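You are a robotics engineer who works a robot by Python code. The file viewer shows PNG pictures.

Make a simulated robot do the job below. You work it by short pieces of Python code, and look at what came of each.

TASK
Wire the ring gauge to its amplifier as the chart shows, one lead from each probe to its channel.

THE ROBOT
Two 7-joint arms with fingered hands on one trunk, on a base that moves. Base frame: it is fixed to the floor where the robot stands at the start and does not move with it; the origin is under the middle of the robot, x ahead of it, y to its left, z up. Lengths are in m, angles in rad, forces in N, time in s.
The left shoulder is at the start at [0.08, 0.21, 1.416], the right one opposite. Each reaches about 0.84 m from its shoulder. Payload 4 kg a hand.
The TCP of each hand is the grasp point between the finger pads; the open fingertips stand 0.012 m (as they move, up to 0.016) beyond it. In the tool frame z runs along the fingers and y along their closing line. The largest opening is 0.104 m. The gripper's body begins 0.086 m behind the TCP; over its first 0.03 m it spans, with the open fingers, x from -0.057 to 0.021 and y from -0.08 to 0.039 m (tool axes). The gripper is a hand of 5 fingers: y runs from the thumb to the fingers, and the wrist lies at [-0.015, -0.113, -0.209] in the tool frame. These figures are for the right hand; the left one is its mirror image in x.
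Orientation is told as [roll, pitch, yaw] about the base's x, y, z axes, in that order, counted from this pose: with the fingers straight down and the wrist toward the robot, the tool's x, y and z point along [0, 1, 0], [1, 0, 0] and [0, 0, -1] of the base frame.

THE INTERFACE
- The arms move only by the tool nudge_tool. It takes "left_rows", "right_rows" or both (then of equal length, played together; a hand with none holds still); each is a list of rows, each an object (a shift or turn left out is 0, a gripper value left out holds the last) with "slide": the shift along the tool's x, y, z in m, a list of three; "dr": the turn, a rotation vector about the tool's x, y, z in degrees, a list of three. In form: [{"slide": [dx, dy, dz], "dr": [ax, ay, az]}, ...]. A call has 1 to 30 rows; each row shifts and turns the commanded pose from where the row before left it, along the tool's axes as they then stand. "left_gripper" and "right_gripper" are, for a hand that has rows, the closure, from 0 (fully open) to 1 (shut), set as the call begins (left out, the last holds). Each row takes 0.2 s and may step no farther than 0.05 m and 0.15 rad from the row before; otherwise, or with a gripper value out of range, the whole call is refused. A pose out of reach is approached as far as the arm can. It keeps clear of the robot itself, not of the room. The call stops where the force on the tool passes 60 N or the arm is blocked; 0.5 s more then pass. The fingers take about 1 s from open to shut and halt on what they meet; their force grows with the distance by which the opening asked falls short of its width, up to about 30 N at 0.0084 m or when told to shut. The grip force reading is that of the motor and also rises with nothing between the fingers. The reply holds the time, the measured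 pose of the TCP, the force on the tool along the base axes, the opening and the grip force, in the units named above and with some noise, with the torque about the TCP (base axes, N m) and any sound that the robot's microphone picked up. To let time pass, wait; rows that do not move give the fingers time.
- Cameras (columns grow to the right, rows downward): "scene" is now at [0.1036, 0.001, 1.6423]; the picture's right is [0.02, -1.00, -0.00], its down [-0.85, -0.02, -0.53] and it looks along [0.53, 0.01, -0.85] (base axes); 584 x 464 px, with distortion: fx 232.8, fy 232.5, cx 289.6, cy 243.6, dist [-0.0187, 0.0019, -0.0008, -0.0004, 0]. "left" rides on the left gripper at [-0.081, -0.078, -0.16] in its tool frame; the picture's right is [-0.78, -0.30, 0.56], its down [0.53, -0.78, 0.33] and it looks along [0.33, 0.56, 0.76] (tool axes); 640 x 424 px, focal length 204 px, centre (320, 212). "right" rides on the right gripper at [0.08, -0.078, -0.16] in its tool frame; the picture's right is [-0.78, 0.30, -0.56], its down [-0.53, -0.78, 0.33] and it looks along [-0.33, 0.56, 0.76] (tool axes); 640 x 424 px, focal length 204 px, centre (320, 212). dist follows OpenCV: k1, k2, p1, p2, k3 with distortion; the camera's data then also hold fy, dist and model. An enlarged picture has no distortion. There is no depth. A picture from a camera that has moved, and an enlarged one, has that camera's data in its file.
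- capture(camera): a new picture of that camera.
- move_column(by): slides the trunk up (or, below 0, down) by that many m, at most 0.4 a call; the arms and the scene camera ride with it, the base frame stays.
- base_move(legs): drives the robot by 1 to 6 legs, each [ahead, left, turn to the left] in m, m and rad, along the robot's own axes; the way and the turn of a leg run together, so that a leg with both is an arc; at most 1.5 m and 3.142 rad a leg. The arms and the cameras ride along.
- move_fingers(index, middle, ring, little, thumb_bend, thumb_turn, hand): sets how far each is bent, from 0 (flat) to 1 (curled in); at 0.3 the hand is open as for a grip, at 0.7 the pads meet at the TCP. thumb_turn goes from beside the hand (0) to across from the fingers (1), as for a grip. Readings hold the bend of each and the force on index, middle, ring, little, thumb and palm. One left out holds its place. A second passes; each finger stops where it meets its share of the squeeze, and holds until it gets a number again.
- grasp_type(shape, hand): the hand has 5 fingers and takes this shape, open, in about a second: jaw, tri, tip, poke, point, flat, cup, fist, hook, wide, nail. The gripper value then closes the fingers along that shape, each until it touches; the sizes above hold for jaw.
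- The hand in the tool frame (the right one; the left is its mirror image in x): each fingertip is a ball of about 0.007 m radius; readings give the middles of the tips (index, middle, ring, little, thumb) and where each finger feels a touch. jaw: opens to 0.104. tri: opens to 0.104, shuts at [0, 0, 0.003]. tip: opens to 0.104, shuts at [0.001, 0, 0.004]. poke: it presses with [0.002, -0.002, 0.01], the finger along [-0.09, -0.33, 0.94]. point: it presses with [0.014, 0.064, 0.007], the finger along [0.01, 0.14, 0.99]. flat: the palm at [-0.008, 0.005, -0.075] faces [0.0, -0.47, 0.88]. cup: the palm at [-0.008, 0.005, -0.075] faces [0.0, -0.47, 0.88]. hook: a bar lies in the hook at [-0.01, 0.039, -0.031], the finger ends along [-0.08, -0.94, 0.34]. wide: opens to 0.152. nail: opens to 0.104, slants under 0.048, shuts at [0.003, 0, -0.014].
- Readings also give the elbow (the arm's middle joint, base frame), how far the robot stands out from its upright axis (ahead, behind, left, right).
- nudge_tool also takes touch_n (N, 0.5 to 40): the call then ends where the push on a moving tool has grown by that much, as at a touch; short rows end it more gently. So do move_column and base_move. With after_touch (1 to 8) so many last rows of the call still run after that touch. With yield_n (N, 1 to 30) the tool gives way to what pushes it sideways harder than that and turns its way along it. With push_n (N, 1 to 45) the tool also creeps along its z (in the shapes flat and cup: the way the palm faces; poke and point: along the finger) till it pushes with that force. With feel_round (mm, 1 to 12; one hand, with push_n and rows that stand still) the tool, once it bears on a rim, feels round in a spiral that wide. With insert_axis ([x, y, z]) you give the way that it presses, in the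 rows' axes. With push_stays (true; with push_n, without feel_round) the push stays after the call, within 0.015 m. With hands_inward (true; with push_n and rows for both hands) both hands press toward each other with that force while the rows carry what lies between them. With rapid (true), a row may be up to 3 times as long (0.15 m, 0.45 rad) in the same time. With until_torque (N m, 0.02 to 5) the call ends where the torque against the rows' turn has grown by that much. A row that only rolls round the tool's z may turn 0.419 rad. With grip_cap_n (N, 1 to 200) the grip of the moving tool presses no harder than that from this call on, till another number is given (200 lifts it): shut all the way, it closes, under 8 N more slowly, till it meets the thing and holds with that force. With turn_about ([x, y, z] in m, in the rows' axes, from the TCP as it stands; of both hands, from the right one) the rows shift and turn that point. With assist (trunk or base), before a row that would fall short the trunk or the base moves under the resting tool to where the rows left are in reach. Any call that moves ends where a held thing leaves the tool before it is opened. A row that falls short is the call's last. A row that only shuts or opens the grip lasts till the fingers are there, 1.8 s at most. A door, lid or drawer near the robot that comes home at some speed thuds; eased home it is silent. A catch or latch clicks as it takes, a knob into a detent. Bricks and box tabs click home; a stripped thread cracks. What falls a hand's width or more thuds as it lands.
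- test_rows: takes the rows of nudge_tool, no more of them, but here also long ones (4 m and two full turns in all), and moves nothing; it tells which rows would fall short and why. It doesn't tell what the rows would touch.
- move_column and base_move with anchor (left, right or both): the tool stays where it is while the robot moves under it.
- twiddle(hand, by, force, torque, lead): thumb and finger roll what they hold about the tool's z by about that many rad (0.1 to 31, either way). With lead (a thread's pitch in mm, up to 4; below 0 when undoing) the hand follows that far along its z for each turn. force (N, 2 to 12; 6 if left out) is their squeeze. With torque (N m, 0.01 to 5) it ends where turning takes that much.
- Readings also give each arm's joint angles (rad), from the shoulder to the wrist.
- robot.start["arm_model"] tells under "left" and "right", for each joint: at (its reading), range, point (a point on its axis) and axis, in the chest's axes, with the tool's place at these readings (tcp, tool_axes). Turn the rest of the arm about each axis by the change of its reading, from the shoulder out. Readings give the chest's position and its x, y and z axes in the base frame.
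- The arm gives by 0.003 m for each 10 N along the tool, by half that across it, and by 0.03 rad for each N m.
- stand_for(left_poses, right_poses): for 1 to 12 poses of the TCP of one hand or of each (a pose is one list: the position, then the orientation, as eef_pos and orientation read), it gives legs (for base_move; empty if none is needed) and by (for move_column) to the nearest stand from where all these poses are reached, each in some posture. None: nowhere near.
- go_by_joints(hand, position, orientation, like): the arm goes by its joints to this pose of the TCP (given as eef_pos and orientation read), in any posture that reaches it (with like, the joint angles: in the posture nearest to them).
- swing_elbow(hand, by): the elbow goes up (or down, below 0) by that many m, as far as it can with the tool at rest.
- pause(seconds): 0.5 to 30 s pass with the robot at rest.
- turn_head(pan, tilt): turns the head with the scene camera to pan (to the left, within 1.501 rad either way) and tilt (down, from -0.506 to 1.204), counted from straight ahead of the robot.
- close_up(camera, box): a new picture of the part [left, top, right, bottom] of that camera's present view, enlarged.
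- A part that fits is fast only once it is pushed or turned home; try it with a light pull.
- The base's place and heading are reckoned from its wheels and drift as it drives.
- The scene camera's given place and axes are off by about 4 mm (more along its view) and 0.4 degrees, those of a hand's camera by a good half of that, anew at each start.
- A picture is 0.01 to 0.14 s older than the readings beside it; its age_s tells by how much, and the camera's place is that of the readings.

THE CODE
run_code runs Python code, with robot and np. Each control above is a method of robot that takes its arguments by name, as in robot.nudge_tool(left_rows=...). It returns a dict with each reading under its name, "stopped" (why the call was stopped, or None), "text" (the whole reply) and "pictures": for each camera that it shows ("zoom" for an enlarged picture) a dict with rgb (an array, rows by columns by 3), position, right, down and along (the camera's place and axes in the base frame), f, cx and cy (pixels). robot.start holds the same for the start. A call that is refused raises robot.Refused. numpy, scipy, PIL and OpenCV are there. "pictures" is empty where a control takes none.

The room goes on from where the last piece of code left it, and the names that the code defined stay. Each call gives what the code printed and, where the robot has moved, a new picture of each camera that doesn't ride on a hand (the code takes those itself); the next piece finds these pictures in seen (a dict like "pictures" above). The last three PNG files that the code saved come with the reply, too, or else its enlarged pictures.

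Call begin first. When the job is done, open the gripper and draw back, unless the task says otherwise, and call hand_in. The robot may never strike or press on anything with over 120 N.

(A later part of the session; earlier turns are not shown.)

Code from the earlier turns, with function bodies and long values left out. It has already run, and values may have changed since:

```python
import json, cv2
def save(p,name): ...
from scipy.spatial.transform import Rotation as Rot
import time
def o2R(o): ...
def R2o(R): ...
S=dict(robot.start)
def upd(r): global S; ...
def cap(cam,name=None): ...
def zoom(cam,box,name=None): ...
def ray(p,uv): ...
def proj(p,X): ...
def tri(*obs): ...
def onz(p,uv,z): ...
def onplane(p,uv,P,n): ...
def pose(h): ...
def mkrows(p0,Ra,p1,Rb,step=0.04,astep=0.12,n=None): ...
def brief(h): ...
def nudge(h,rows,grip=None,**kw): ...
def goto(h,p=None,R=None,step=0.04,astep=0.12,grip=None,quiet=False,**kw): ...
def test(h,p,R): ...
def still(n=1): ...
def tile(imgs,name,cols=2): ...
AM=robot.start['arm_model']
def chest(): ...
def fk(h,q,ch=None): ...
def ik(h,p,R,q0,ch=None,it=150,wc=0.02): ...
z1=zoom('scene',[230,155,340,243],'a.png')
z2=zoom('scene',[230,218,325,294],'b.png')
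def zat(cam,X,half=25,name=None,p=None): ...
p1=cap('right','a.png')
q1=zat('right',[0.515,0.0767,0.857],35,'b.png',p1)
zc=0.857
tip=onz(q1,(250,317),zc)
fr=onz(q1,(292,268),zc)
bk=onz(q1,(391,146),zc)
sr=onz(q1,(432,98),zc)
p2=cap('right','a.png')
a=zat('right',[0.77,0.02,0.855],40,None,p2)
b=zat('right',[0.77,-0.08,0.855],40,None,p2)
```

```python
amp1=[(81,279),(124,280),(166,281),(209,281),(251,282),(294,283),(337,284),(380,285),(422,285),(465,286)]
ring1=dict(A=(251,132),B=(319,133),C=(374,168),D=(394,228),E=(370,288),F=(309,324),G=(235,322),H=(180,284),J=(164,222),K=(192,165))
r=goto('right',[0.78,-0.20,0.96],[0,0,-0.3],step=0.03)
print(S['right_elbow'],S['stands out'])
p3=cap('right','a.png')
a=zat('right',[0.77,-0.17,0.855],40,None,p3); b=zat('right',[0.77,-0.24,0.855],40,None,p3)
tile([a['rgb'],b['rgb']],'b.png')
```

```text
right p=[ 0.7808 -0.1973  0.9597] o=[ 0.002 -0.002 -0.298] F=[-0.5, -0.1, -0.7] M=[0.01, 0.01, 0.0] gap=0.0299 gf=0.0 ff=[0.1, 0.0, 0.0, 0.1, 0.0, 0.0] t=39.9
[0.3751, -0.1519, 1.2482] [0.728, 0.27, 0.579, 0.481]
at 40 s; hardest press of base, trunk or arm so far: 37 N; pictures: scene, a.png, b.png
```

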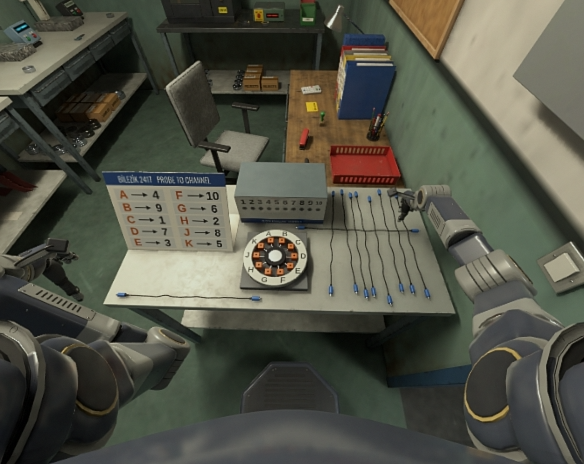

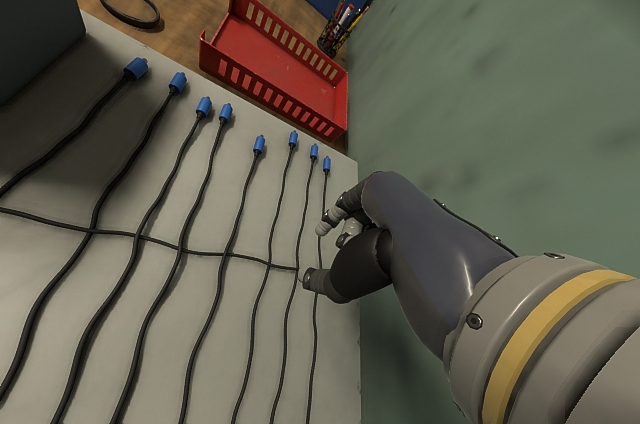

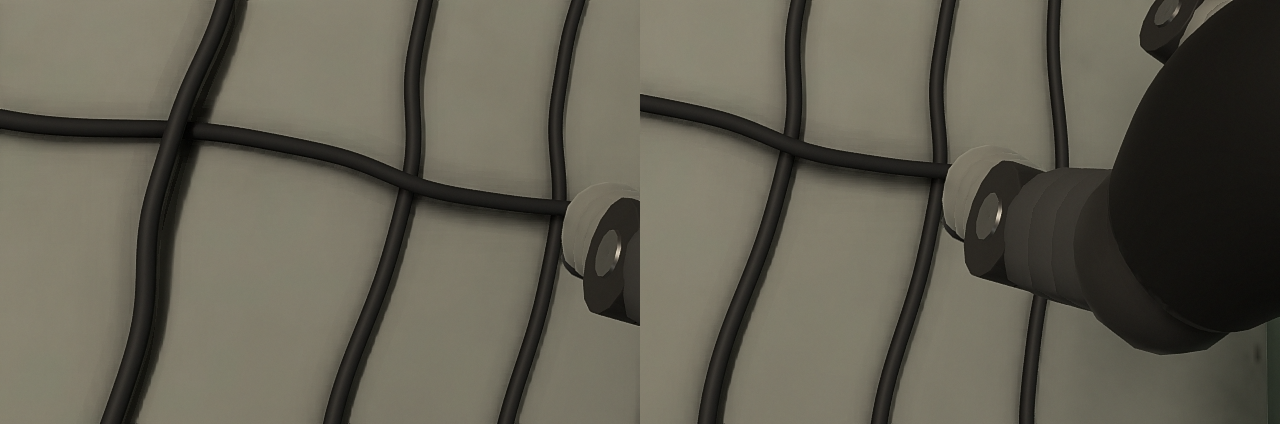

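```python
r=goto('right',[0.66,-0.05,1.02],[0,0,0],step=0.04,quiet=True)
r=goto('right',[0.66,0.17,1.0],[0,0,0.2],step=0.04)
p4=cap('right','a.png')
r4=zat('right',[0.64,0.28,0.89],85,'b.png',p4)
a4=zat('right',[0.80,0.27,0.94],95,'c.png',p4)
```

```text
right p=[0.6657 0.1646 0.9983] o=[0.002 0.004 0.196] F=[-0.9, 0.0, -0.1] M=[0.01, 0.02, -0.01] gap=0.0299 gf=0.0 ff=[0.0, 0.0, 0.1, 0.0, 0.0, 0.0] t=43.7
at 44 s; hardest press of base, trunk or arm so far: 37 N; pictures: scene, a.png, b.png, c.png
```

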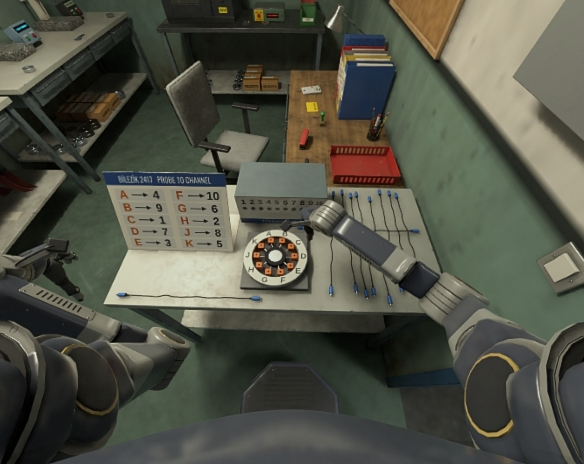

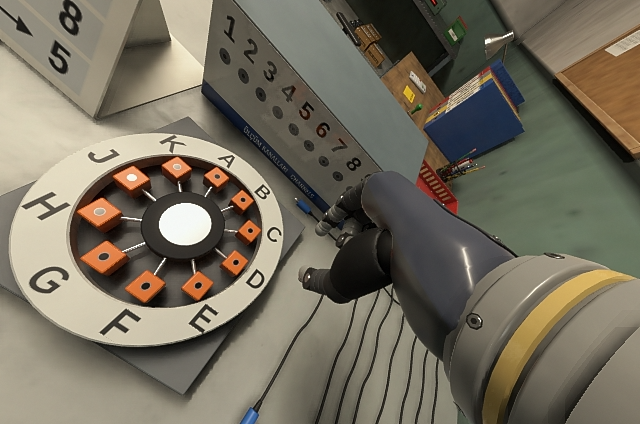

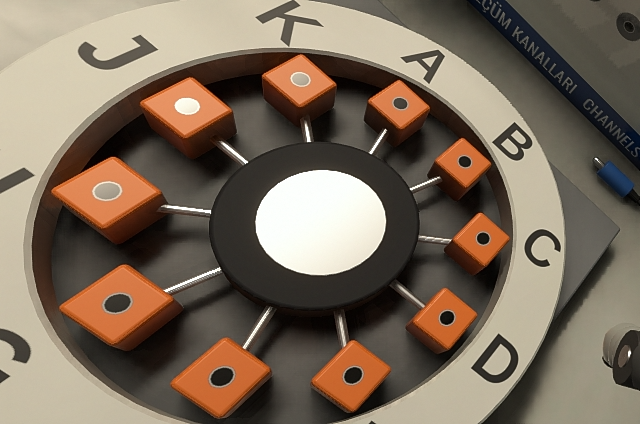

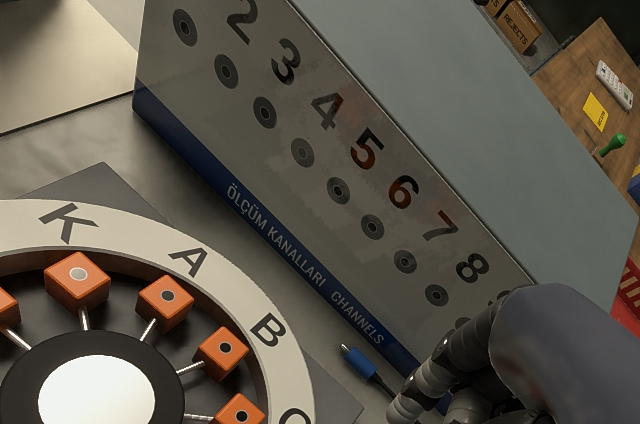

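```python
ring4=dict(A=(400,103.5),B=(465,162),C=(483.5,239),D=(447,317.5),E=(353,375),F=(222,377),G=(118,303),H=(107,190.5),J=(187,106),K=(300,79))
amp4=[(185,27),(226.5,71),(265,113),(302.5,153),(338.5,190),(372,226.5),(405,261.5),(436.5,295)]
RP={}
for k in ring1:
    X,res=tri((z2,ring1[k]),(r4,ring4[k])); RP[k]=X; print(k,X,res)
c=np.mean(list(RP.values()),0); print(c,[round(float(np.linalg.norm((RP[k]-c)[:2])),4) for k in RP],[round(float(np.degrees(np.arctan2(*(RP[k]-c)[1::-1]))),1) for k in RP])
AP=[]
for i in range(8):
    X,res=tri((z1,amp1[i]),(a4,amp4[i])); AP.append(X); print(i+1,X,res)
print(np.diff(np.array(AP),axis=0))
print('amp top corners',onplane(z1,(27,217),AP[0],np.array([1,0,0.])),onplane(z1,(515,226),AP[7],np.array([1,0,0.])),'bottom',onplane(z1,(63,353),AP[0],np.array([1,0,0.])))
print(brief('right')); upd(robot.pause(seconds=0.5)); print(brief('right'))
```

```text
A [0.7019 0.2934 0.8992] [0.0024 0.0024]
B [0.71   0.2513 0.8841] [0.002 0.002]
C [0.6857 0.2152 0.8784] [0.0013 0.0013]
D [0.641  0.2026 0.8793] [0.001 0.001]
E [0.5965 0.2179 0.8847] [0.0012 0.0012]
F [0.5702 0.2541 0.8902] [0.0015 0.0015]
G [0.571  0.2978 0.8924] [0.0018 0.0018]
H [0.5969 0.3323 0.8928] [0.0026 0.0026]
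J [0.638  0.3441 0.8958] [0.0023 0.0023]
K [0.6778 0.3292 0.8984] [0.0023 0.0023]
[0.6389 0.2738 0.8895] [0.066, 0.0745, 0.075, 0.0712, 0.0702, 0.0714, 0.072, 0.0721, 0.0703, 0.0677] [17.3, -17.6, -51.4, -88.3, -127.1, -164.0, 160.5, 125.7, 90.8, 54.9]
1 [0.8119 0.394  0.9549] [0.0008 0.0008]
2 [0.8087 0.3614 0.9574] [0.0007 0.0007]
3 [0.8057 0.33   0.9592] [0.0005 0.0005]
4 [0.8022 0.2982 0.9623] [0.0002 0.0002]
5 [0.7961 0.2673 0.968 ] [0.0006 0.0006]
6 [0.7959 0.2373 0.9672] [0.0019 0.0019]
7 [0.8045 0.2066 0.958 ] [0.0028 0.0028]
8 [0.8137 0.174  0.948 ] [0.0032 0.0032]
[[-0.0032 -0.0326  0.0024]
 [-0.0029 -0.0314  0.0018]
 [-0.0035 -0.0317  0.0031]
 [-0.0061 -0.0309  0.0057]
 [-0.0002 -0.03   -0.0008]
 [ 0.0086 -0.0308 -0.0092]
 [ 0.0092 -0.0326 -0.0099]]
amp top corners [0.8119 0.4217 1.0188] [0.8137 0.0785 1.008 ] bottom [0.8119 0.4235 0.8645]
right p=[0.6657 0.1646 0.9983] o=[0.002 0.004 0.196] F=[-0.9, 0.0, -0.1] M=[0.01, 0.02, -0.01] gap=0.0299 gf=0.0 ff=[0.0, 0.0, 0.1, 0.0, 0.0, 0.0] t=43.7
right p=[0.6658 0.1642 0.9986] o=[0.004 0.004 0.196] F=[-0.4, 0.4, 0.3] M=[0.01, 0.01, 0.0] gap=0.0299 gf=0.0 ff=[0.1, 0.0, 0.0, 0.1, 0.0, 0.1] t=44.2
at 44 s; hardest press of base, trunk or arm so far: 37 N; pictures: scene
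```

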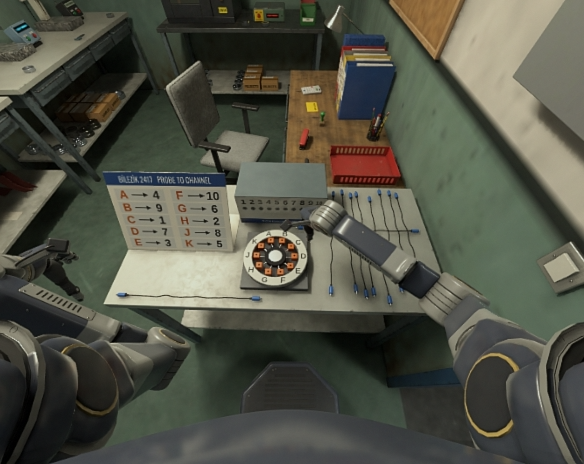

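```python
def unit(v): v=np.array(v,float); return v/np.linalg.norm(v)
def toolR(h,d,u,a):
    d=unit(d); u=np.array(u,float); u=unit(u-d*(u@d)); a=np.radians(a)
    z=np.sin(a)*d-np.cos(a)*u; x=(np.cos(a)*d+np.sin(a)*u)*(1 if h=='right' else -1)
    return np.array([x,np.cross(z,x),z]).T
def hd(deg): return np.array([np.cos(np.radians(deg)),np.sin(np.radians(deg)),0])
UP=np.array([0,0,1.])
def sols(h,p,R,ch,nphi=72):
    # scan elbow swivel: numeric ik from some seeds
    out=[]
    sg=1
    for q0 in ([0.3,0.6,-0.5,1.5,0,-1.2,0],[0.9,0.8,-1.2,1.5,0.8,-1.2,1.0],[0.0,0.7,-1.0,1.2,-1,-1.0,-1.0],[0.3,0.6,-0.8,1.3,1.5,-1.0,-1.5],[0.3,0.6,-0.8,1.3,-1.5,-1.0,1.5]):
        q,err,pts=ik(h,np.array(p),R,q0,ch,it=80)
        if err<0.002: out.append((q,pts))
    return out
def margin(h,q):
    rg=np.array(AM[h]['range']); return float(np.min(np.minimum(q-rg[:,0],rg[:,1]-q)))
def rep(name,h,p,R,ch):
    s=sols(h,p,R,ch)
    w=np.array(p)+R@np.array([-0.015 if h=='right' else 0.015,-0.113,-0.209])
    sh=ch[0]+np.array([0.0767,-0.21 if h=='right' else 0.21,0])
    if not s: print(f'{name:22s} NO  wrist',w.round(2),'dist %.2f'%np.linalg.norm(w-sh)); return
    q,pts=max(s,key=lambda t:margin(h,t[0]))
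    print(f'{name:22s} ok  wrist',w.round(2),'dist %.2f'%np.linalg.norm(w-sh),'q',q.round(1),'elbow',pts[3].round(2),'m %.2f'%margin(h,q))
ch=(np.array([0.195,0.20,1.33]),np.eye(3)); a=40
for y in(0.03,-0.12,-0.26): rep(f'far {y}','right',[0.96,y,0.86],toolR('right',hd(0),UP,a),ch)
for y in(0.07,-0.12,-0.26): rep(f'near {y}','right',[0.52,y,0.86],toolR('right',hd(180),UP,a),ch)
for ang in(-150,-120,-90,150,120,90): rep(f'near ang {ang}','right',[0.56,0.03,0.86],toolR('right',hd(ang),UP,a),ch)
for y in(0.39,0.25,0.11): rep(f'amp {y}','right',[0.80,y,0.95],toolR('right',hd(0),UP,a),ch)
for ang in range(-180,180,30): rep(f'ring u {ang}','right',[0.64,0.275,0.915],toolR('right',-UP,hd(ang),a),ch)
```

```text
far 0.03               NO  wrist [0.81 0.14 1.01] dist 0.65
far -0.12              NO  wrist [ 0.81 -0.01  1.01] dist 0.63
far -0.26              NO  wrist [ 0.81 -0.15  1.01] dist 0.64
near 0.07              ok  wrist [ 0.67 -0.04  1.01] dist 0.51 q [ 0.7  0.8 -1.6  1.   1.7 -1.5 -1.1] elbow [ 0.41 -0.17  1.12] m 0.46
near -0.12             ok  wrist [ 0.67 -0.23  1.01] dist 0.55 q [ 0.9  1.  -1.9  0.7 -1.1  1.7  1.6] elbow [ 0.42 -0.22  1.18] m 0.31
near -0.26             NO  wrist [ 0.67 -0.37  1.01] dist 0.62
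near ang -150          ok  wrist [0.74 0.01 1.01] dist 0.57 q [ 0.3  0.9 -1.5  0.5  1.7 -1.8 -1.6] elbow [ 0.5  -0.1   1.15] m 0.19
near ang -120          ok  wrist [0.73 0.1  1.01] dist 0.57 q [ 0.1  1.  -1.7  0.5  1.6 -1.9 -1.9] elbow [ 0.52 -0.05  1.17] m 0.13
near ang -90           ok  wrist [0.67 0.18 1.01] dist 0.55 q [-0.   1.  -1.9  0.7  1.5 -1.9 -2. ] elbow [ 0.53 -0.03  1.18] m 0.15
near ang 150           ok  wrist [ 0.63 -0.14  1.01] dist 0.50 q [ 1.1  0.6 -1.4  1.1  1.6 -1.5 -0.9] elbow [ 0.34 -0.17  1.09] m 0.54
near ang 120           ok  wrist [ 0.54 -0.15  1.01] dist 0.44 q [ 1.   0.1 -0.5  1.4  0.9 -1.6 -0.8] elbow [ 0.27 -0.02  1.03] m 0.42
near ang 90            ok  wrist [ 0.45 -0.12  1.01] dist 0.38 q [ 0.1 -0.3  0.3  1.6  1.  -1.1 -0.5] elbow [0.17 0.01 1.05] m 0.88
amp 0.39               NO  wrist [0.65 0.5  1.1 ] dist 0.68
amp 0.25               ok  wrist [0.65 0.36 1.1 ] dist 0.58 q [-0.9  1.   0.6  0.4  1.7  1.4 -0.5] elbow [0.42 0.19 1.15] m 0.35
amp 0.11               ok  wrist [0.65 0.22 1.1 ] dist 0.50 q [-0.8  0.6  0.5  1.   2.   1.3 -0.8] elbow [0.38 0.11 1.08] m 0.66
ring u -180            ok  wrist [0.49 0.16 1.06] dist 0.39 q [ 0.4 -0.  -1.   1.6  0.2 -0.6 -1.3] elbow [ 0.25 -0.02  1.03] m 0.95
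ring u -150            ok  wrist [0.57 0.1  1.06] dist 0.41 q [ 0.7  0.3 -1.3  1.5  1.1 -0.9 -2.1] elbow [ 0.32 -0.07  1.04] m 0.88
ring u -120            ok  wrist [0.66 0.09 1.06] dist 0.48 q [ 0.4  0.6 -1.1  1.1  1.6 -1.2 -2.6] elbow [ 0.42 -0.08  1.08] m 0.40
ring u -90             NO  wrist [0.75 0.12 1.06] dist 0.57
ring u -60             NO  wrist [0.81 0.2  1.06] dist 0.64
ring u -30             NO  wrist [0.83 0.3  1.06] dist 0.69
ring u 0               NO  wrist [0.79 0.39 1.06] dist 0.71
ring u 30              NO  wrist [0.71 0.45 1.06] dist 0.69
ring u 60              NO  wrist [0.62 0.46 1.06] dist 0.64
ring u 90              ok  wrist [0.53 0.43 1.06] dist 0.57 q [-1.   0.8 -0.1  0.5 -0.9 -1.7  0.8] elbow [0.38 0.17 1.11] m 0.32
ring u 120             ok  wrist [0.47 0.35 1.06] dist 0.49 q [-0.8  0.5 -0.4  1.1 -0.9 -1.5  0.4] elbow [0.36 0.07 1.05] m 0.56
ring u 150             ok  wrist [0.45 0.25 1.06] dist 0.42 q [-0.3  0.2 -0.8  1.5 -0.7 -1.  -0. ] elbow [ 0.31 -0.01  1.03] m 1.04
at 44 s; hardest press of base, trunk or arm so far: 37 N; pictures: none, as the robot has not moved
```

```python
goto('right',[0.55,0.10,1.12],[0,0,0.2])
goto('right',[0.55,0.10,1.12],[0,0,0.2])
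goto('left',[0.36,0.70,1.17],[0,0,0.3])
r=upd(robot.base_move(legs=[[0.085,-0.02,0]])); print(r['stopped'],S['robot x, y, heading'])
r=upd(robot.move_column(by=-0.07)); print(r['stopped'],S['chest position'])
print(brief('right'));print(brief('left'))
```

```text
right p=[0.5472 0.0976 1.1207] o=[ 0.004 -0.005  0.2  ] F=[-0.1, -0.1, -0.7] M=[0.0, 0.02, 0.0] gap=0.0299 gf=0.0 ff=[0.1, 0.1, 0.1, 0.1, 0.0, 0.1] t=45.7
right p=[0.55   0.1043 1.1214] o=[-0.01   0.001  0.202] F=[-0.3, -0.2, 0.2] M=[0.0, 0.02, 0.0] gap=0.0299 gf=0.0 ff=[0.0, 0.0, 0.0, 0.0, 0.0, 0.0] t=46.4
left p=[0.3607 0.7019 1.1703] o=[ 0.001 -0.002  0.298] F=[0.1, 0.5, 0.1] M=[-0.04, -0.01, 0.0] gap=0.1039 gf=0.0 ff=[0.1, 0.0, 0.0, 0.0, 0.0, 0.0] t=47.6
None [0.1835, 0.2011, -0.0]
None [0.1896, 0.2007, 1.3469]
right p=[0.6366 0.0833 1.0501] o=[-0.008 -0.001  0.202] F=[0.1, 0.2, -0.1] M=[0.01, -0.03, 0.02] gap=0.0299 gf=0.0 ff=[0.0, 0.0, 0.0, 0.0, 0.0, 0.0] t=50.7
left p=[0.4489 0.6824 1.1009] o=[ 0.001 -0.001  0.298] F=[0.0, 0.4, 0.4] M=[0.01, 0.0, 0.01] gap=0.1039 gf=0.0 ff=[0.0, 0.0, 0.1, 0.1, 0.0, 0.1] t=50.7
at 51 s; hardest press of base, trunk or arm so far: 37 N; pictures: scene
```

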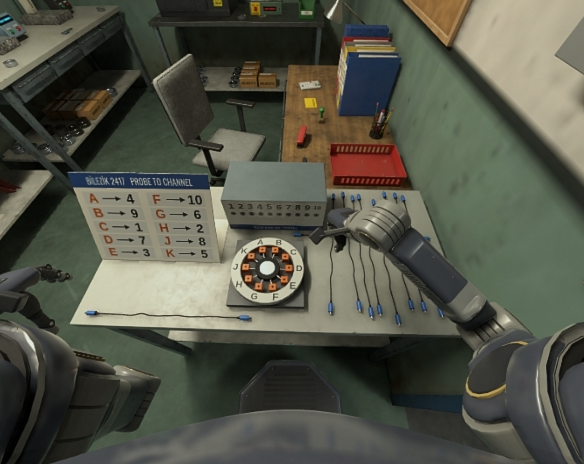

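```python
def slide(h,v,n=1,extra=0,**kw):
    p,R=pose(h); s=[float(x) for x in R.T@np.array(v,float)/n]
    return nudge(h,[{'slide':s}]*n+still(extra),**kw)
def po(h='right'): return np.r_[np.array(S[h+'_eef_pos'])*1000,np.array(S[h+'_orientation'])*1000].round(1)
print(po())
for i in range(2): nudge('right',still(2)); print('still',po())
for v in [(0,0.001,0)]*3+[(0,-0.001,0)]*4+[(0.002,0,0)]*2+[(-0.002,0,0)]*2+[(0,0,0.001)]*2+[(0,0,-0.001)]*3:
    slide('right',v); print(v,po(),S['clock'])
```

```text
[ 636.6   83.3 1050.1   -8.    -1.   202. ]
still [ 636.8   83.1 1049.7   -8.     1.   202. ]
still [ 636.8   83.1 1049.7   -8.     1.   202. ]
(0, 0.001, 0) [ 636.8   83.6 1050.2   -8.     1.   202. ] 52.4
(0, 0.001, 0) [ 635.9   84.  1051.2   -8.     1.   202. ] 53.1
(0, 0.001, 0) [ 635.7   85.7 1051.5   -8.     1.   202. ] 53.7
(0, -0.001, 0) [ 635.8   85.9 1051.3   -8.     1.   202. ] 53.9
(0, -0.001, 0) [ 636.1   84.8 1051.1  -10.    -1.   202. ] 54.3
(0, -0.001, 0) [ 636.4   82.2 1051.   -10.    -1.   202. ] 54.8
(0, -0.001, 0) [ 636.5   81.7 1050.6  -10.    -1.   202. ] 55.3
(0.002, 0, 0) [ 637.9   84.4 1050.3   -8.     1.   202. ] 56.0
(0.002, 0, 0) [ 640.6   82.1 1052.    -8.     1.   202. ] 56.6
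(-0.002, 0, 0) [ 637.9   83.6 1051.    -8.     1.   202. ] 57.3
(-0.002, 0, 0) [ 634.5   84.  1051.7  -10.     1.   202. ] 57.8
(0, 0, 0.001) [ 634.6   83.5 1052.2   -8.     1.   202. ] 58.4
(0, 0, 0.001) [ 637.2   82.6 1051.4  -10.     1.   202. ] 59.0
(0, 0, -0.001) [ 637.    83.3 1052.2  -10.    -1.   202. ] 59.4
(0, 0, -0.001) [ 636.6   83.5 1049.7   -8.     1.   202. ] 59.8
(0, 0, -0.001) [ 636.1   83.9 1048.9   -8.    -1.   202. ] 60.3
at 60 s; hardest press of base, trunk or arm so far: 37 N; pictures: scene
```

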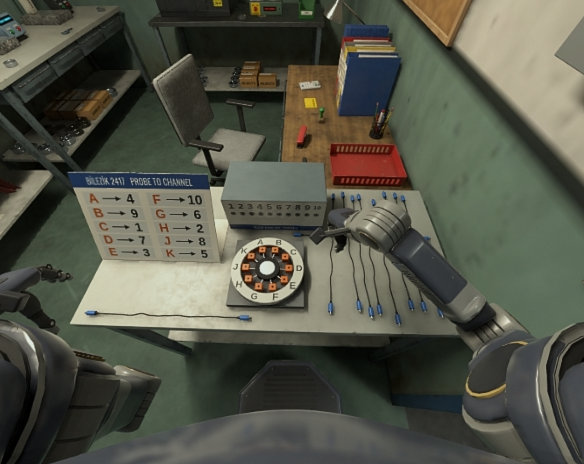

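```python
psn=cap('scene'); P=np.array(S['right_eef_pos']); uv=proj(psn,P+[0,0,0.02])
box=[uv[0]-48,uv[1]-38,uv[0]+49,uv[1]+39]
z0=zoom('scene',box,'a.png'); print(z0['f'])
def gray(p): return cv2.cvtColor(p['rgb'],cv2.COLOR_RGB2GRAY).astype(np.float32)
def match(g0,g1,c,hw=25,sr=30):
    x,y=int(round(c[0])),int(round(c[1])); T=g0[y-hw:y+hw+1,x-hw:x+hw+1]; I=g1[y-hw-sr:y+hw+sr+1,x-hw-sr:x+hw+sr+1]
    m=cv2.matchTemplate(I,T,cv2.TM_CCOEFF_NORMED); j,i=np.unravel_index(m.argmax(),m.shape)
    def sp(a,b,c): return 0.5*(a-c)/(a-2*b+c)
    return np.array([i-sr+sp(*m[j,i-1:i+2]),j-sr+sp(*m[j-1:j+2,i])])
c=proj(z0,P+[-0.025,0,0.005]); print(c); g0=gray(z0); cmd=np.zeros(3); dist=(P-z0['position'])@z0['along']; mm=dist/z0['f']*1000
bg=(80,330)
for v in [(0,0.001,0)]*4+[(0,-0.001,0)]*5+[(0.002,0,0)]*2+[(-0.002,0,0)]*2+[(0,0.0005,0)]*3:
    slide('right',v,extra=2); cmd+=v; z=zoom('scene',box)
    d=match(g0,gray(z),c,hw=16)*mm; b=match(g0,gray(z),bg)*mm
    rd=np.array(S['right_eef_pos'])-P
    print('cmd',(np.array([cmd@z0['right'],cmd@z0['down']])*1000).round(1),'read',(np.array([rd@z0['right'],rd@z0['down']])*1000).round(1),'seen',d.round(1),'bg',b.round(1))
```

```text
1391.0
[292.5453 297.467 ]
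cmd [-1.  0.] read [ 0.9 -1. ] seen [-0.4 -0. ] bg [0. 0.]
cmd [-2.  0.] read [-0.7 -1.8] seen [-1.9  8. ] bg [0. 0.]
cmd [-3.  0.] read [-1.2 -1.6] seen [-2.2  8.8] bg [0. 0.]
cmd [-4.  0.] read [-2.6 -0.5] seen [-2.3  9.1] bg [0. 0.]
cmd [-3.  0.] read [-0.1 -1.5] seen [-1.3  0.8] bg [-0. -0.]
cmd [-2.  0.] read [-0.1 -1.5] seen [-1.3  0.7] bg [ 0. -0.]
cmd [-1.  0.] read [ 0.9 -0. ] seen [-0.2  0.5] bg [-0. -0.]
cmd [0. 0.] read [ 3.  -2.1] seen [ 0.8 -0.1] bg [-0. -0.]
cmd [ 1. -0.] read [ 3.2 -2. ] seen [ 1.6 -0.2] bg [-0.  0.]
cmd [ 1.  -1.7] read [ 2.4 -3.2] seen [ 0.9 -2.6] bg [-0.  0.]
cmd [ 1.  -3.4] read [ 3.7 -3.2] seen [ 1.4 -3.2] bg [-0.  0.]
cmd [ 1.  -1.7] read [ 3.1 -2.4] seen [ 1.6 -0.9] bg [-0. -0.]
cmd [ 1. -0.] read [1.9 0.5] seen [1.3 0.2] bg [-0. -0.]
cmd [ 0.5 -0. ] read [1.4 0.6] seen [0.8 0.4] bg [ 0. -0.]
cmd [0. 0.] read [1.5 0.4] seen [0.1 0.5] bg [0. 0.]
cmd [-0.5  0. ] read [0.9 0.8] seen [-0.5  1. ] bg [0. 0.]
at 72 s; hardest press of base, trunk or arm so far: 37 N; pictures: scene, a.png
```

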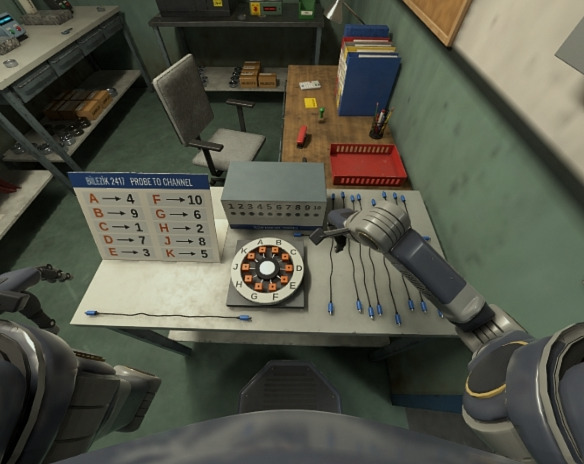

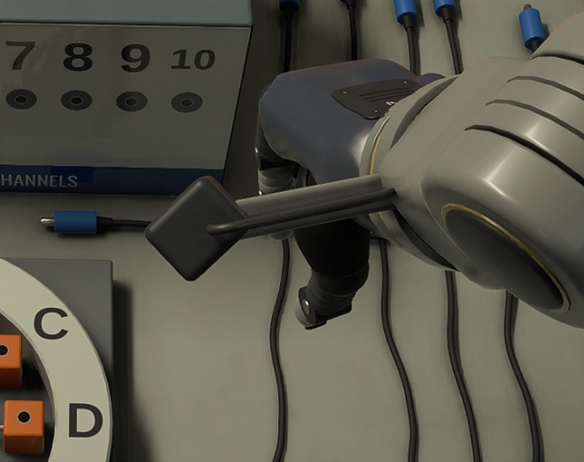

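```python
CMD={h:pose(h) for h in('left','right')}
def sync(h,w=1.0):
    p,R=pose(h); pc,Rc=CMD[h]
    CMD[h]=(pc+(p-pc)*w, Rc@Rot.from_rotvec(w*Rot.from_matrix(Rc.T@R).as_rotvec()).as_matrix())
def play(h,rows,grip=None,**kw):
    r=nudge(h,rows,grip,**kw)
    p,R=CMD[h]; p=p.copy()
    for row in rows:
        p=p+R@np.array(row.get('slide',[0,0,0]),float); R=R@Rot.from_rotvec(np.radians(row.get('dr',[0,0,0]))).as_matrix()
    CMD[h]=(p,R)
    pm,Rm=pose(h)
    if r['stopped'] or 'push_n' in kw or 'yield_n' in kw: sync(h)
    elif np.linalg.norm(pm-p)>0.008: print('OFF by',(pm-p).round(4)); sync(h)
    return r
def goto(h,p=None,R=None,step=0.035,astep=0.11,grip=None,quiet=True,blend=0.4,**kw):
    p0,Ra=CMD[h]
    if p is None: p=p0
    if R is None: R=Ra
    R=np.array(R,float)
    if R.shape==(3,): R=o2R(R)
    rows=mkrows(p0,Ra,p,R,step,astep)
    for i in range(0,len(rows),30):
        r=play(h,rows[i:i+30],grip,**kw)
        if r['stopped']: break
    if blend and np.linalg.norm(np.array(p)-p0)>0.02: sync(h,blend)
    if not quiet: print(brief(h))
    return r
def mv(h,v,**kw): return goto(h,CMD[h][0]+np.array(v,float),None,**kw)
def test(h,p,R):
    p0,Ra=CMD[h]; R=np.array(R,float)
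    if R.shape==(3,): R=o2R(R)
    rows=mkrows(p0,Ra,p,R)
    if len(rows)>30: rows=mkrows(p0,Ra,p,R,n=30)
    return robot.test_rows(**{h+'_rows':rows})['text'].split('\n')[0]
upd(robot.grasp_type(shape='tip',hand='left')); play('left',still(1),grip=0.9)
print(test('left',[0.54,0.56,0.99],[0,0,-0.55]))
goto('left',[0.50,0.58,1.05],[0,0,-0.55]); goto('left',[0.55,0.55,0.96],[0,0,-0.55],quiet=False)
t=time.time(); pl=cap('left','a.png'); print(time.time()-t)
print(pl['position'],S['left_elbow'])
zat('left',[0.72,0.27,0.92],100,'b.png',pl);
```

```text
every row is in reach
left p=[0.5495 0.5509 0.9607] o=[ 0.002  0.    -0.554] F=[0.0, -0.7, -0.1] M=[-0.05, -0.03, -0.01] gap=0.0115 gf=0.0 ff=[0.0, 0.0, 0.0, 0.0, 0.1, 0.0] t=78.3
1.352065086364746
[0.4404 0.524  1.1212] [0.258, 0.4309, 1.0486]
at 78 s; hardest press of base, trunk or arm so far: 37 N; pictures: scene, a.png, b.png
```

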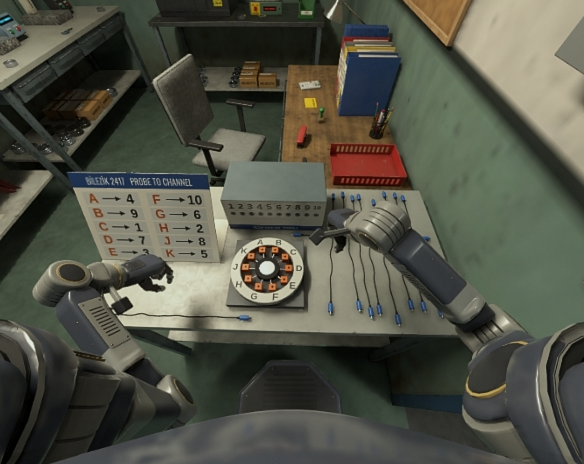

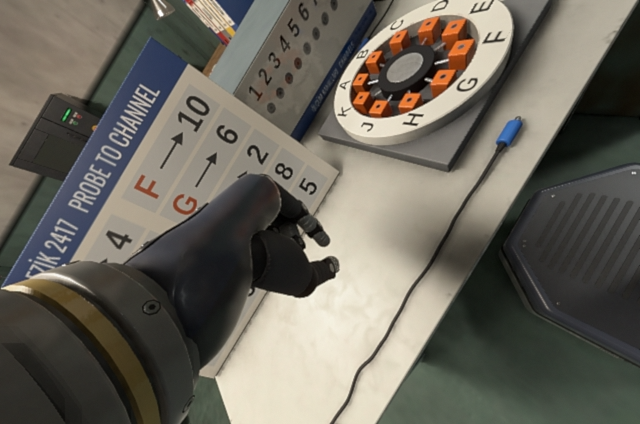

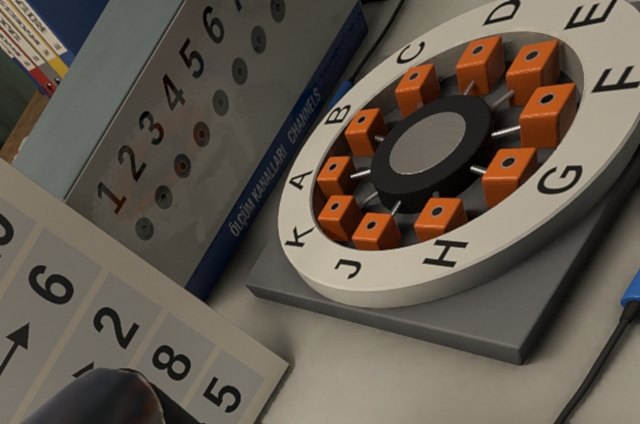

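```python
CAMT={'left':np.array([-0.081,-0.078,-0.16]),'right':np.array([0.08,-0.078,-0.16])}
def rot_about_cam(h,rv,shift=(0,0,0)):
    p,R=CMD[h]; c=p+R@CAMT[h]; Q=Rot.from_rotvec(rv).as_matrix()
    return c+Q@(p-c)+np.array(shift),Q@R
pn,Rn=rot_about_cam('left',pl['right']*np.radians(20),(-0.01,0.02,-0.01))
print(pn,R2o(Rn),test('left',pn,Rn))
goto('left',pn,Rn,quiet=False); LOBS=(pn,Rn)
RC=np.array([0.64,0.274,0.895]); AC=np.array([0.815,0.25,0.952])
def zpts(cam,pts,pad=12,p=None,name=None):
    if p is None: p=cap(cam)
    uv=np.array([proj(p,X) for X in pts]); H,W=p['rgb'].shape[:2]
    lo=np.clip(uv.min(0)-pad,0,[W,H]); hi=np.clip(uv.max(0)+pad,0,[W,H])
    return zoom(cam,[lo[0],lo[1],hi[0],hi[1]],name)
ANG=dict(A=18,B=-18,C=-54,D=-90,E=-126,F=-162,G=162,H=126,J=90,K=54)
RP={k:RC+0.07*hd(a) for k,a in ANG.items()}
AP={i:AC+np.array([0,(5.5-i)*0.032,0]) for i in range(1,11)}
CAL=[]
def calview(cam):
    p=cap(cam)
    a=zpts(cam,RP.values(),p=p); 
    try: b=zpts(cam,AP.values(),p=p)
    except robot.Refused as e: b=None; print(e)
    CAL.append(dict(cam=cam,p=p,ring=a,amp=b,pose=pose(cam) if cam!='scene' else None))
    return p
poses=[([0.66,0.12,1.0],o2R([0,0,0.5])),
       ([0.62,0.27,1.0],toolR('right',-UP,hd(200),65)),
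       ([0.62,0.27,0.98],toolR('right',-UP,hd(170),45)),
       ([0.70,0.22,1.02],toolR('right',hd(0),[0,-0.7,1],30))]
ims=[]
for P,R in poses:
    print(test('right',P,R))
    r=goto('right',P,R,quiet=False); print(S['right_elbow'],S['right_joint angles'])
    if r['stopped']: break
    ims.append(calview('right')['rgb'])
tile(ims,'a.png')
```

```text
[0.5661 0.5117 0.9723] [-0.0782 -0.2789 -0.7361] every row is in reach
left p=[0.566  0.5138 0.9718] o=[-0.083 -0.277 -0.738] F=[0.3, -0.5, -0.2] M=[0.0, 0.02, 0.02] gap=0.0115 gf=0.0 ff=[0.0, 0.0, 0.1, 0.0, 0.0, 0.0] t=79.5
every row is in reach
right p=[0.661  0.1195 1.0016] o=[ 0.004 -0.002  0.502] F=[0.2, -0.2, 0.3] M=[0.01, -0.03, -0.01] gap=0.0299 gf=0.0 ff=[0.0, 0.0, 0.1, 0.0, 0.0, 0.1] t=80.5
[0.3854, -0.1716, 1.1271] [0.84, 0.749, -1.492, 1.831, 0.552, -1.201, 0.367]
every row is in reach
right p=[0.6216 0.2688 1.0008] o=[-0.437 -0.003  1.918] F=[-0.6, 0.8, -0.8] M=[0.01, 0.01, -0.02] gap=0.0299 gf=0.1 ff=[0.0, 0.0, 0.1, 0.0, 0.0, 0.0] t=84.0
[0.4908, -0.15, 1.2035] [0.471, 1.07, -1.663, 1.63, 1.274, -0.777, -0.963]
every row is in reach
right p=[0.6198 0.2707 0.9809] o=[-0.784 -0.001  1.393] F=[0.3, -0.4, -0.5] M=[0.01, -0.01, 0.01] gap=0.0299 gf=0.1 ff=[0.0, 0.1, 0.0, 0.0, 0.1, 0.1] t=85.6
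[0.3974, -0.1057, 1.0927] [0.517, 0.552, -1.737, 1.789, -0.138, -0.942, -0.162]
every row is in reach
right p=[0.6999 0.2211 1.0206] o=[ 0.519  0.613 -1.575] F=[0.6, -1.5, 0.4] M=[0.01, 0.01, 0.0] gap=0.0299 gf=0.1 ff=[0.0, 0.1, 0.1, 0.1, 0.0, 0.0] t=91.4
[0.5598, -0.018, 1.419] [-0.024, 1.765, -2.262, 1.539, 1.335, -0.991, -2.7]
at 91 s; hardest press of base, trunk or arm so far: 37 N; pictures: scene, a.png
```

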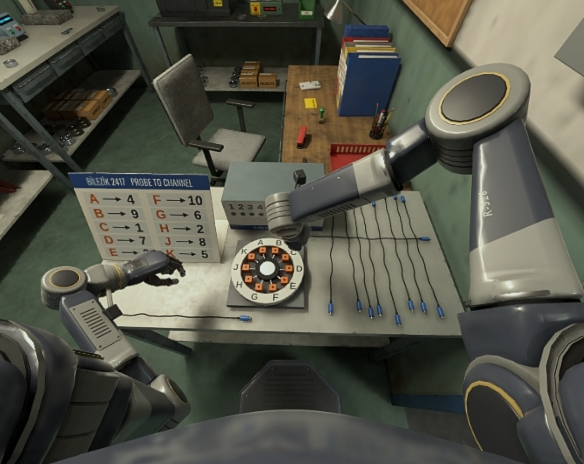

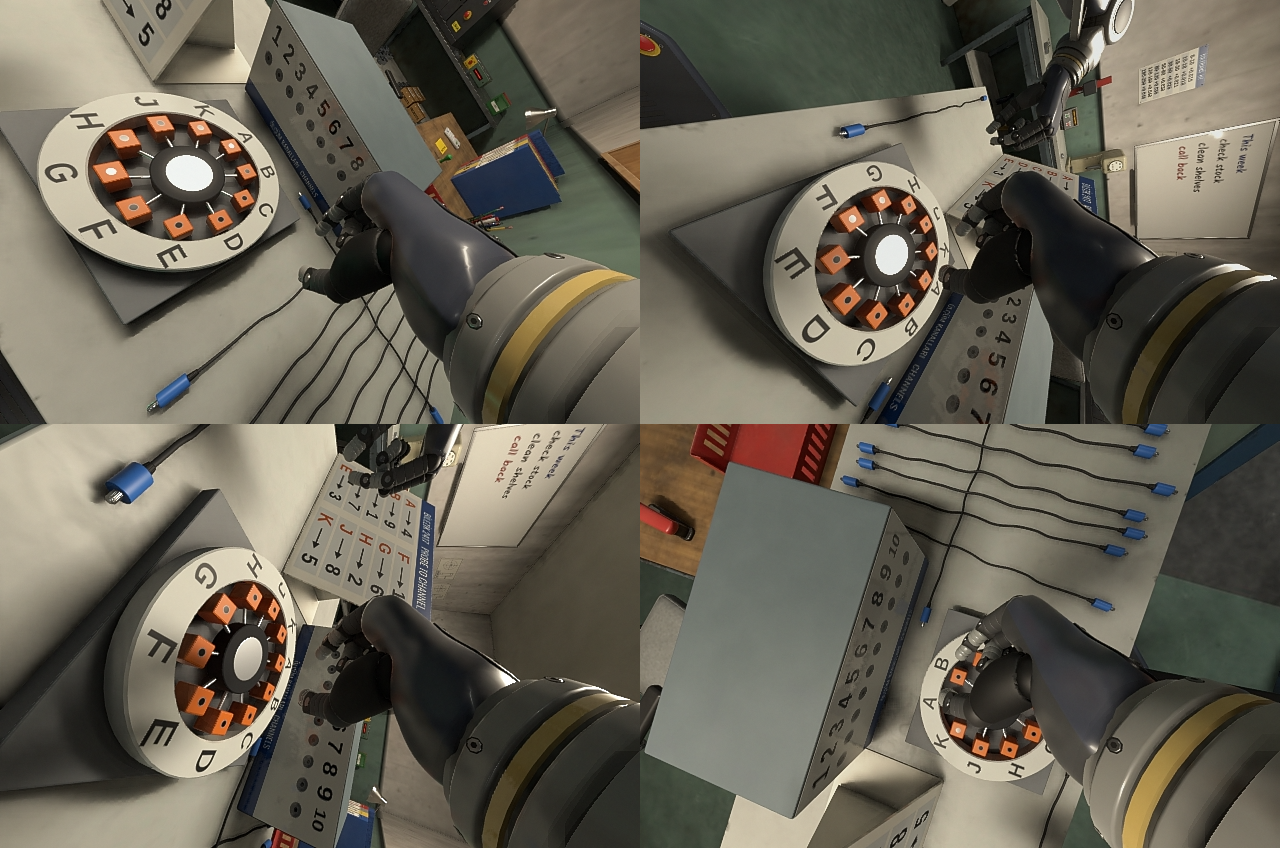

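```python
for i in(1,3,10):
    for roll in(0,20,35,50):
        print(i,roll,test('right',AP[i]-[0.02,0,0],toolR('right',hd(0),[0,-np.sin(np.radians(roll)),np.cos(np.radians(roll))],35))[:150])
goto('right',[0.66,0.22,1.02],toolR('right',hd(10),[0,-0.7,1],50),quiet=False); a=calview('right')
goto('right',[0.60,0.0,1.08],o2R([0,0,0]),quiet=False)
print(S['right_elbow'],S['right_joint angles'])
b=calview('left'); c=calview('scene')
tile([a['rgb'],b['rgb']],'a.png')
```

```text
1 0 right hand would fall short: row 3, 4, 5, 6 (row 3: joint 7 at its end (1 is at the shoulder); short by 0.003 m and 0.017 rad; no clear posture reache
1 20 right hand would fall short: row 4, 5, 6 (row 4: joint 7 at its end (1 is at the shoulder); short by 0.007 m and 0.017 rad; no clear posture reaches t
1 35 right hand would fall short: row 5, 6 (row 5: joint 7 at its end (1 is at the shoulder); short by 0.008 m and 0.0 rad; another posture of the arm reac
1 50 every row is in reach
3 0 right hand would fall short: row 4, 5, 6 (row 4: joint 7 at its end (1 is at the shoulder); short by 0.02 m and 0.07 rad; the last pose is in reach wi
3 20 right hand would fall short: row 4, 5 (row 4: joint 7 at its end (1 is at the shoulder); short by 0.007 m and 0.017 rad; another posture of the arm re
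3 35 every row is in reach
3 50 every row is in reach
10 0 right hand would fall short: row 6 (row 6: joint 3, 7 at its end (1 is at the shoulder); short by 0.01 m and 0.035 rad; another posture of the arm rea
10 20 every row is in reach
10 35 every row is in reach
10 50 every row is in reach
right p=[0.663  0.2182 1.0201] o=[ 0.877  0.6   -1.392] F=[-0.2, 0.9, 0.3] M=[0.02, -0.04, 0.0] gap=0.0299 gf=0.1 ff=[0.0, 0.0, 0.0, 0.1, 0.1, 0.1] t=92.5
OFF by [ 0.0303  0.1113 -0.0311]
right p=[0.6303 0.1113 1.0489] o=[ 0.532  0.143 -0.743] F=[-0.7, -0.3, -0.1] M=[-0.03, 0.0, -0.01] gap=0.0299 gf=0.0 ff=[0.0, 0.0, 0.0, 0.0, 0.0, 0.0] t=94.8
[0.5286, -0.0914, 1.4773] [0.26, 1.969, -2.449, 2.121, 0.648, -0.991, -3.002]
at 95 s; hardest press of base, trunk or arm so far: 37 N; pictures: scene, a.png
```

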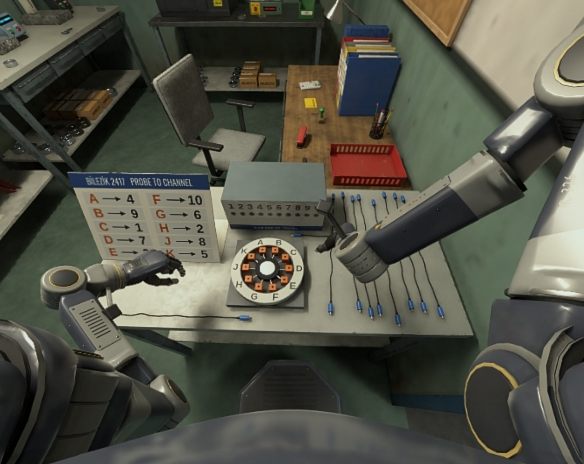

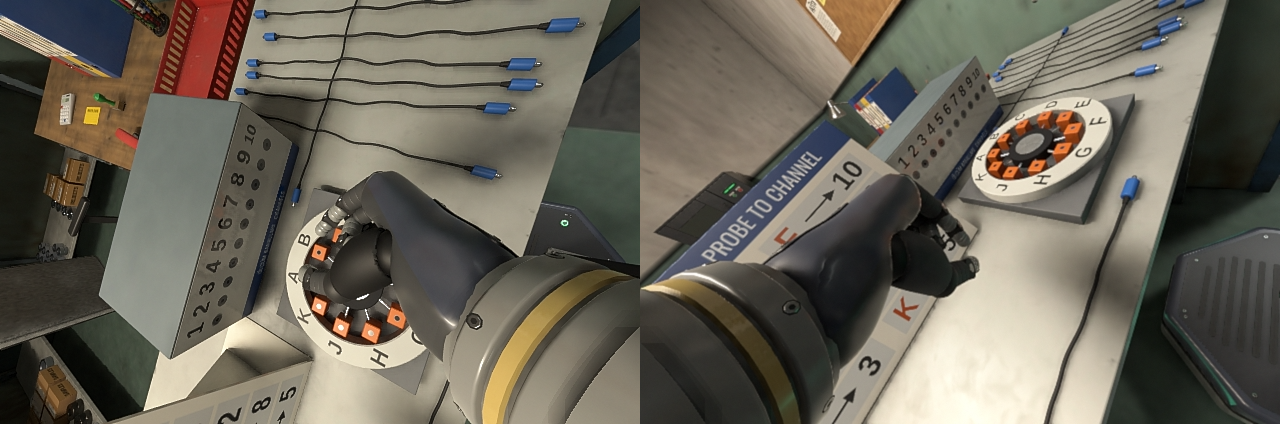

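```python
def projN(p,X):
    d=np.asarray(X)-p['position']; z=d@p['along']; x=d@p['right']/z; y=d@p['down']/z
    if 'dist' in p:
        k1,k2,p1,p2,k3=p['dist']; r2=x*x+y*y; s=1+k1*r2+k2*r2*r2
        x,y=x*s+2*p1*x*y+p2*(r2+2*x*x), y*s+p1*(r2+2*y*y)+2*p2*x*y
    return np.stack([p['cx']+p['f']*x,p['cy']+p.get('fy',p['f'])*y],-1)
def rect(p,C,e1,e2,half,res):
    g=np.arange(-half,half+res/2,res); X=np.array(C)+g[None,:,None]*np.array(e1)+g[:,None,None]*np.array(e2)
    uv=projN(p,X).astype(np.float32)
    return cv2.remap(p['rgb'],uv[...,0],uv[...,1],cv2.INTER_LINEAR),X
RE=([0,-1,0],[-1,0,0]); AE=([0,-1,0],[0,0,-1])
rows=[]
for v in CAL:
    rows+= [rect(v['ring'],RP[k],*RE,0.018,0.0003)[0] for k in RP]
tile(rows,'a.png',10)
rows=[]
for v in CAL:
    rows+= [rect(v['amp'],AP[k],*AE,0.018,0.0003)[0] for k in AP]
tile(rows,'b.png',10)
```

```text
at 95 s; hardest press of base, trunk or arm so far: 37 N; pictures: a.png, b.png
```

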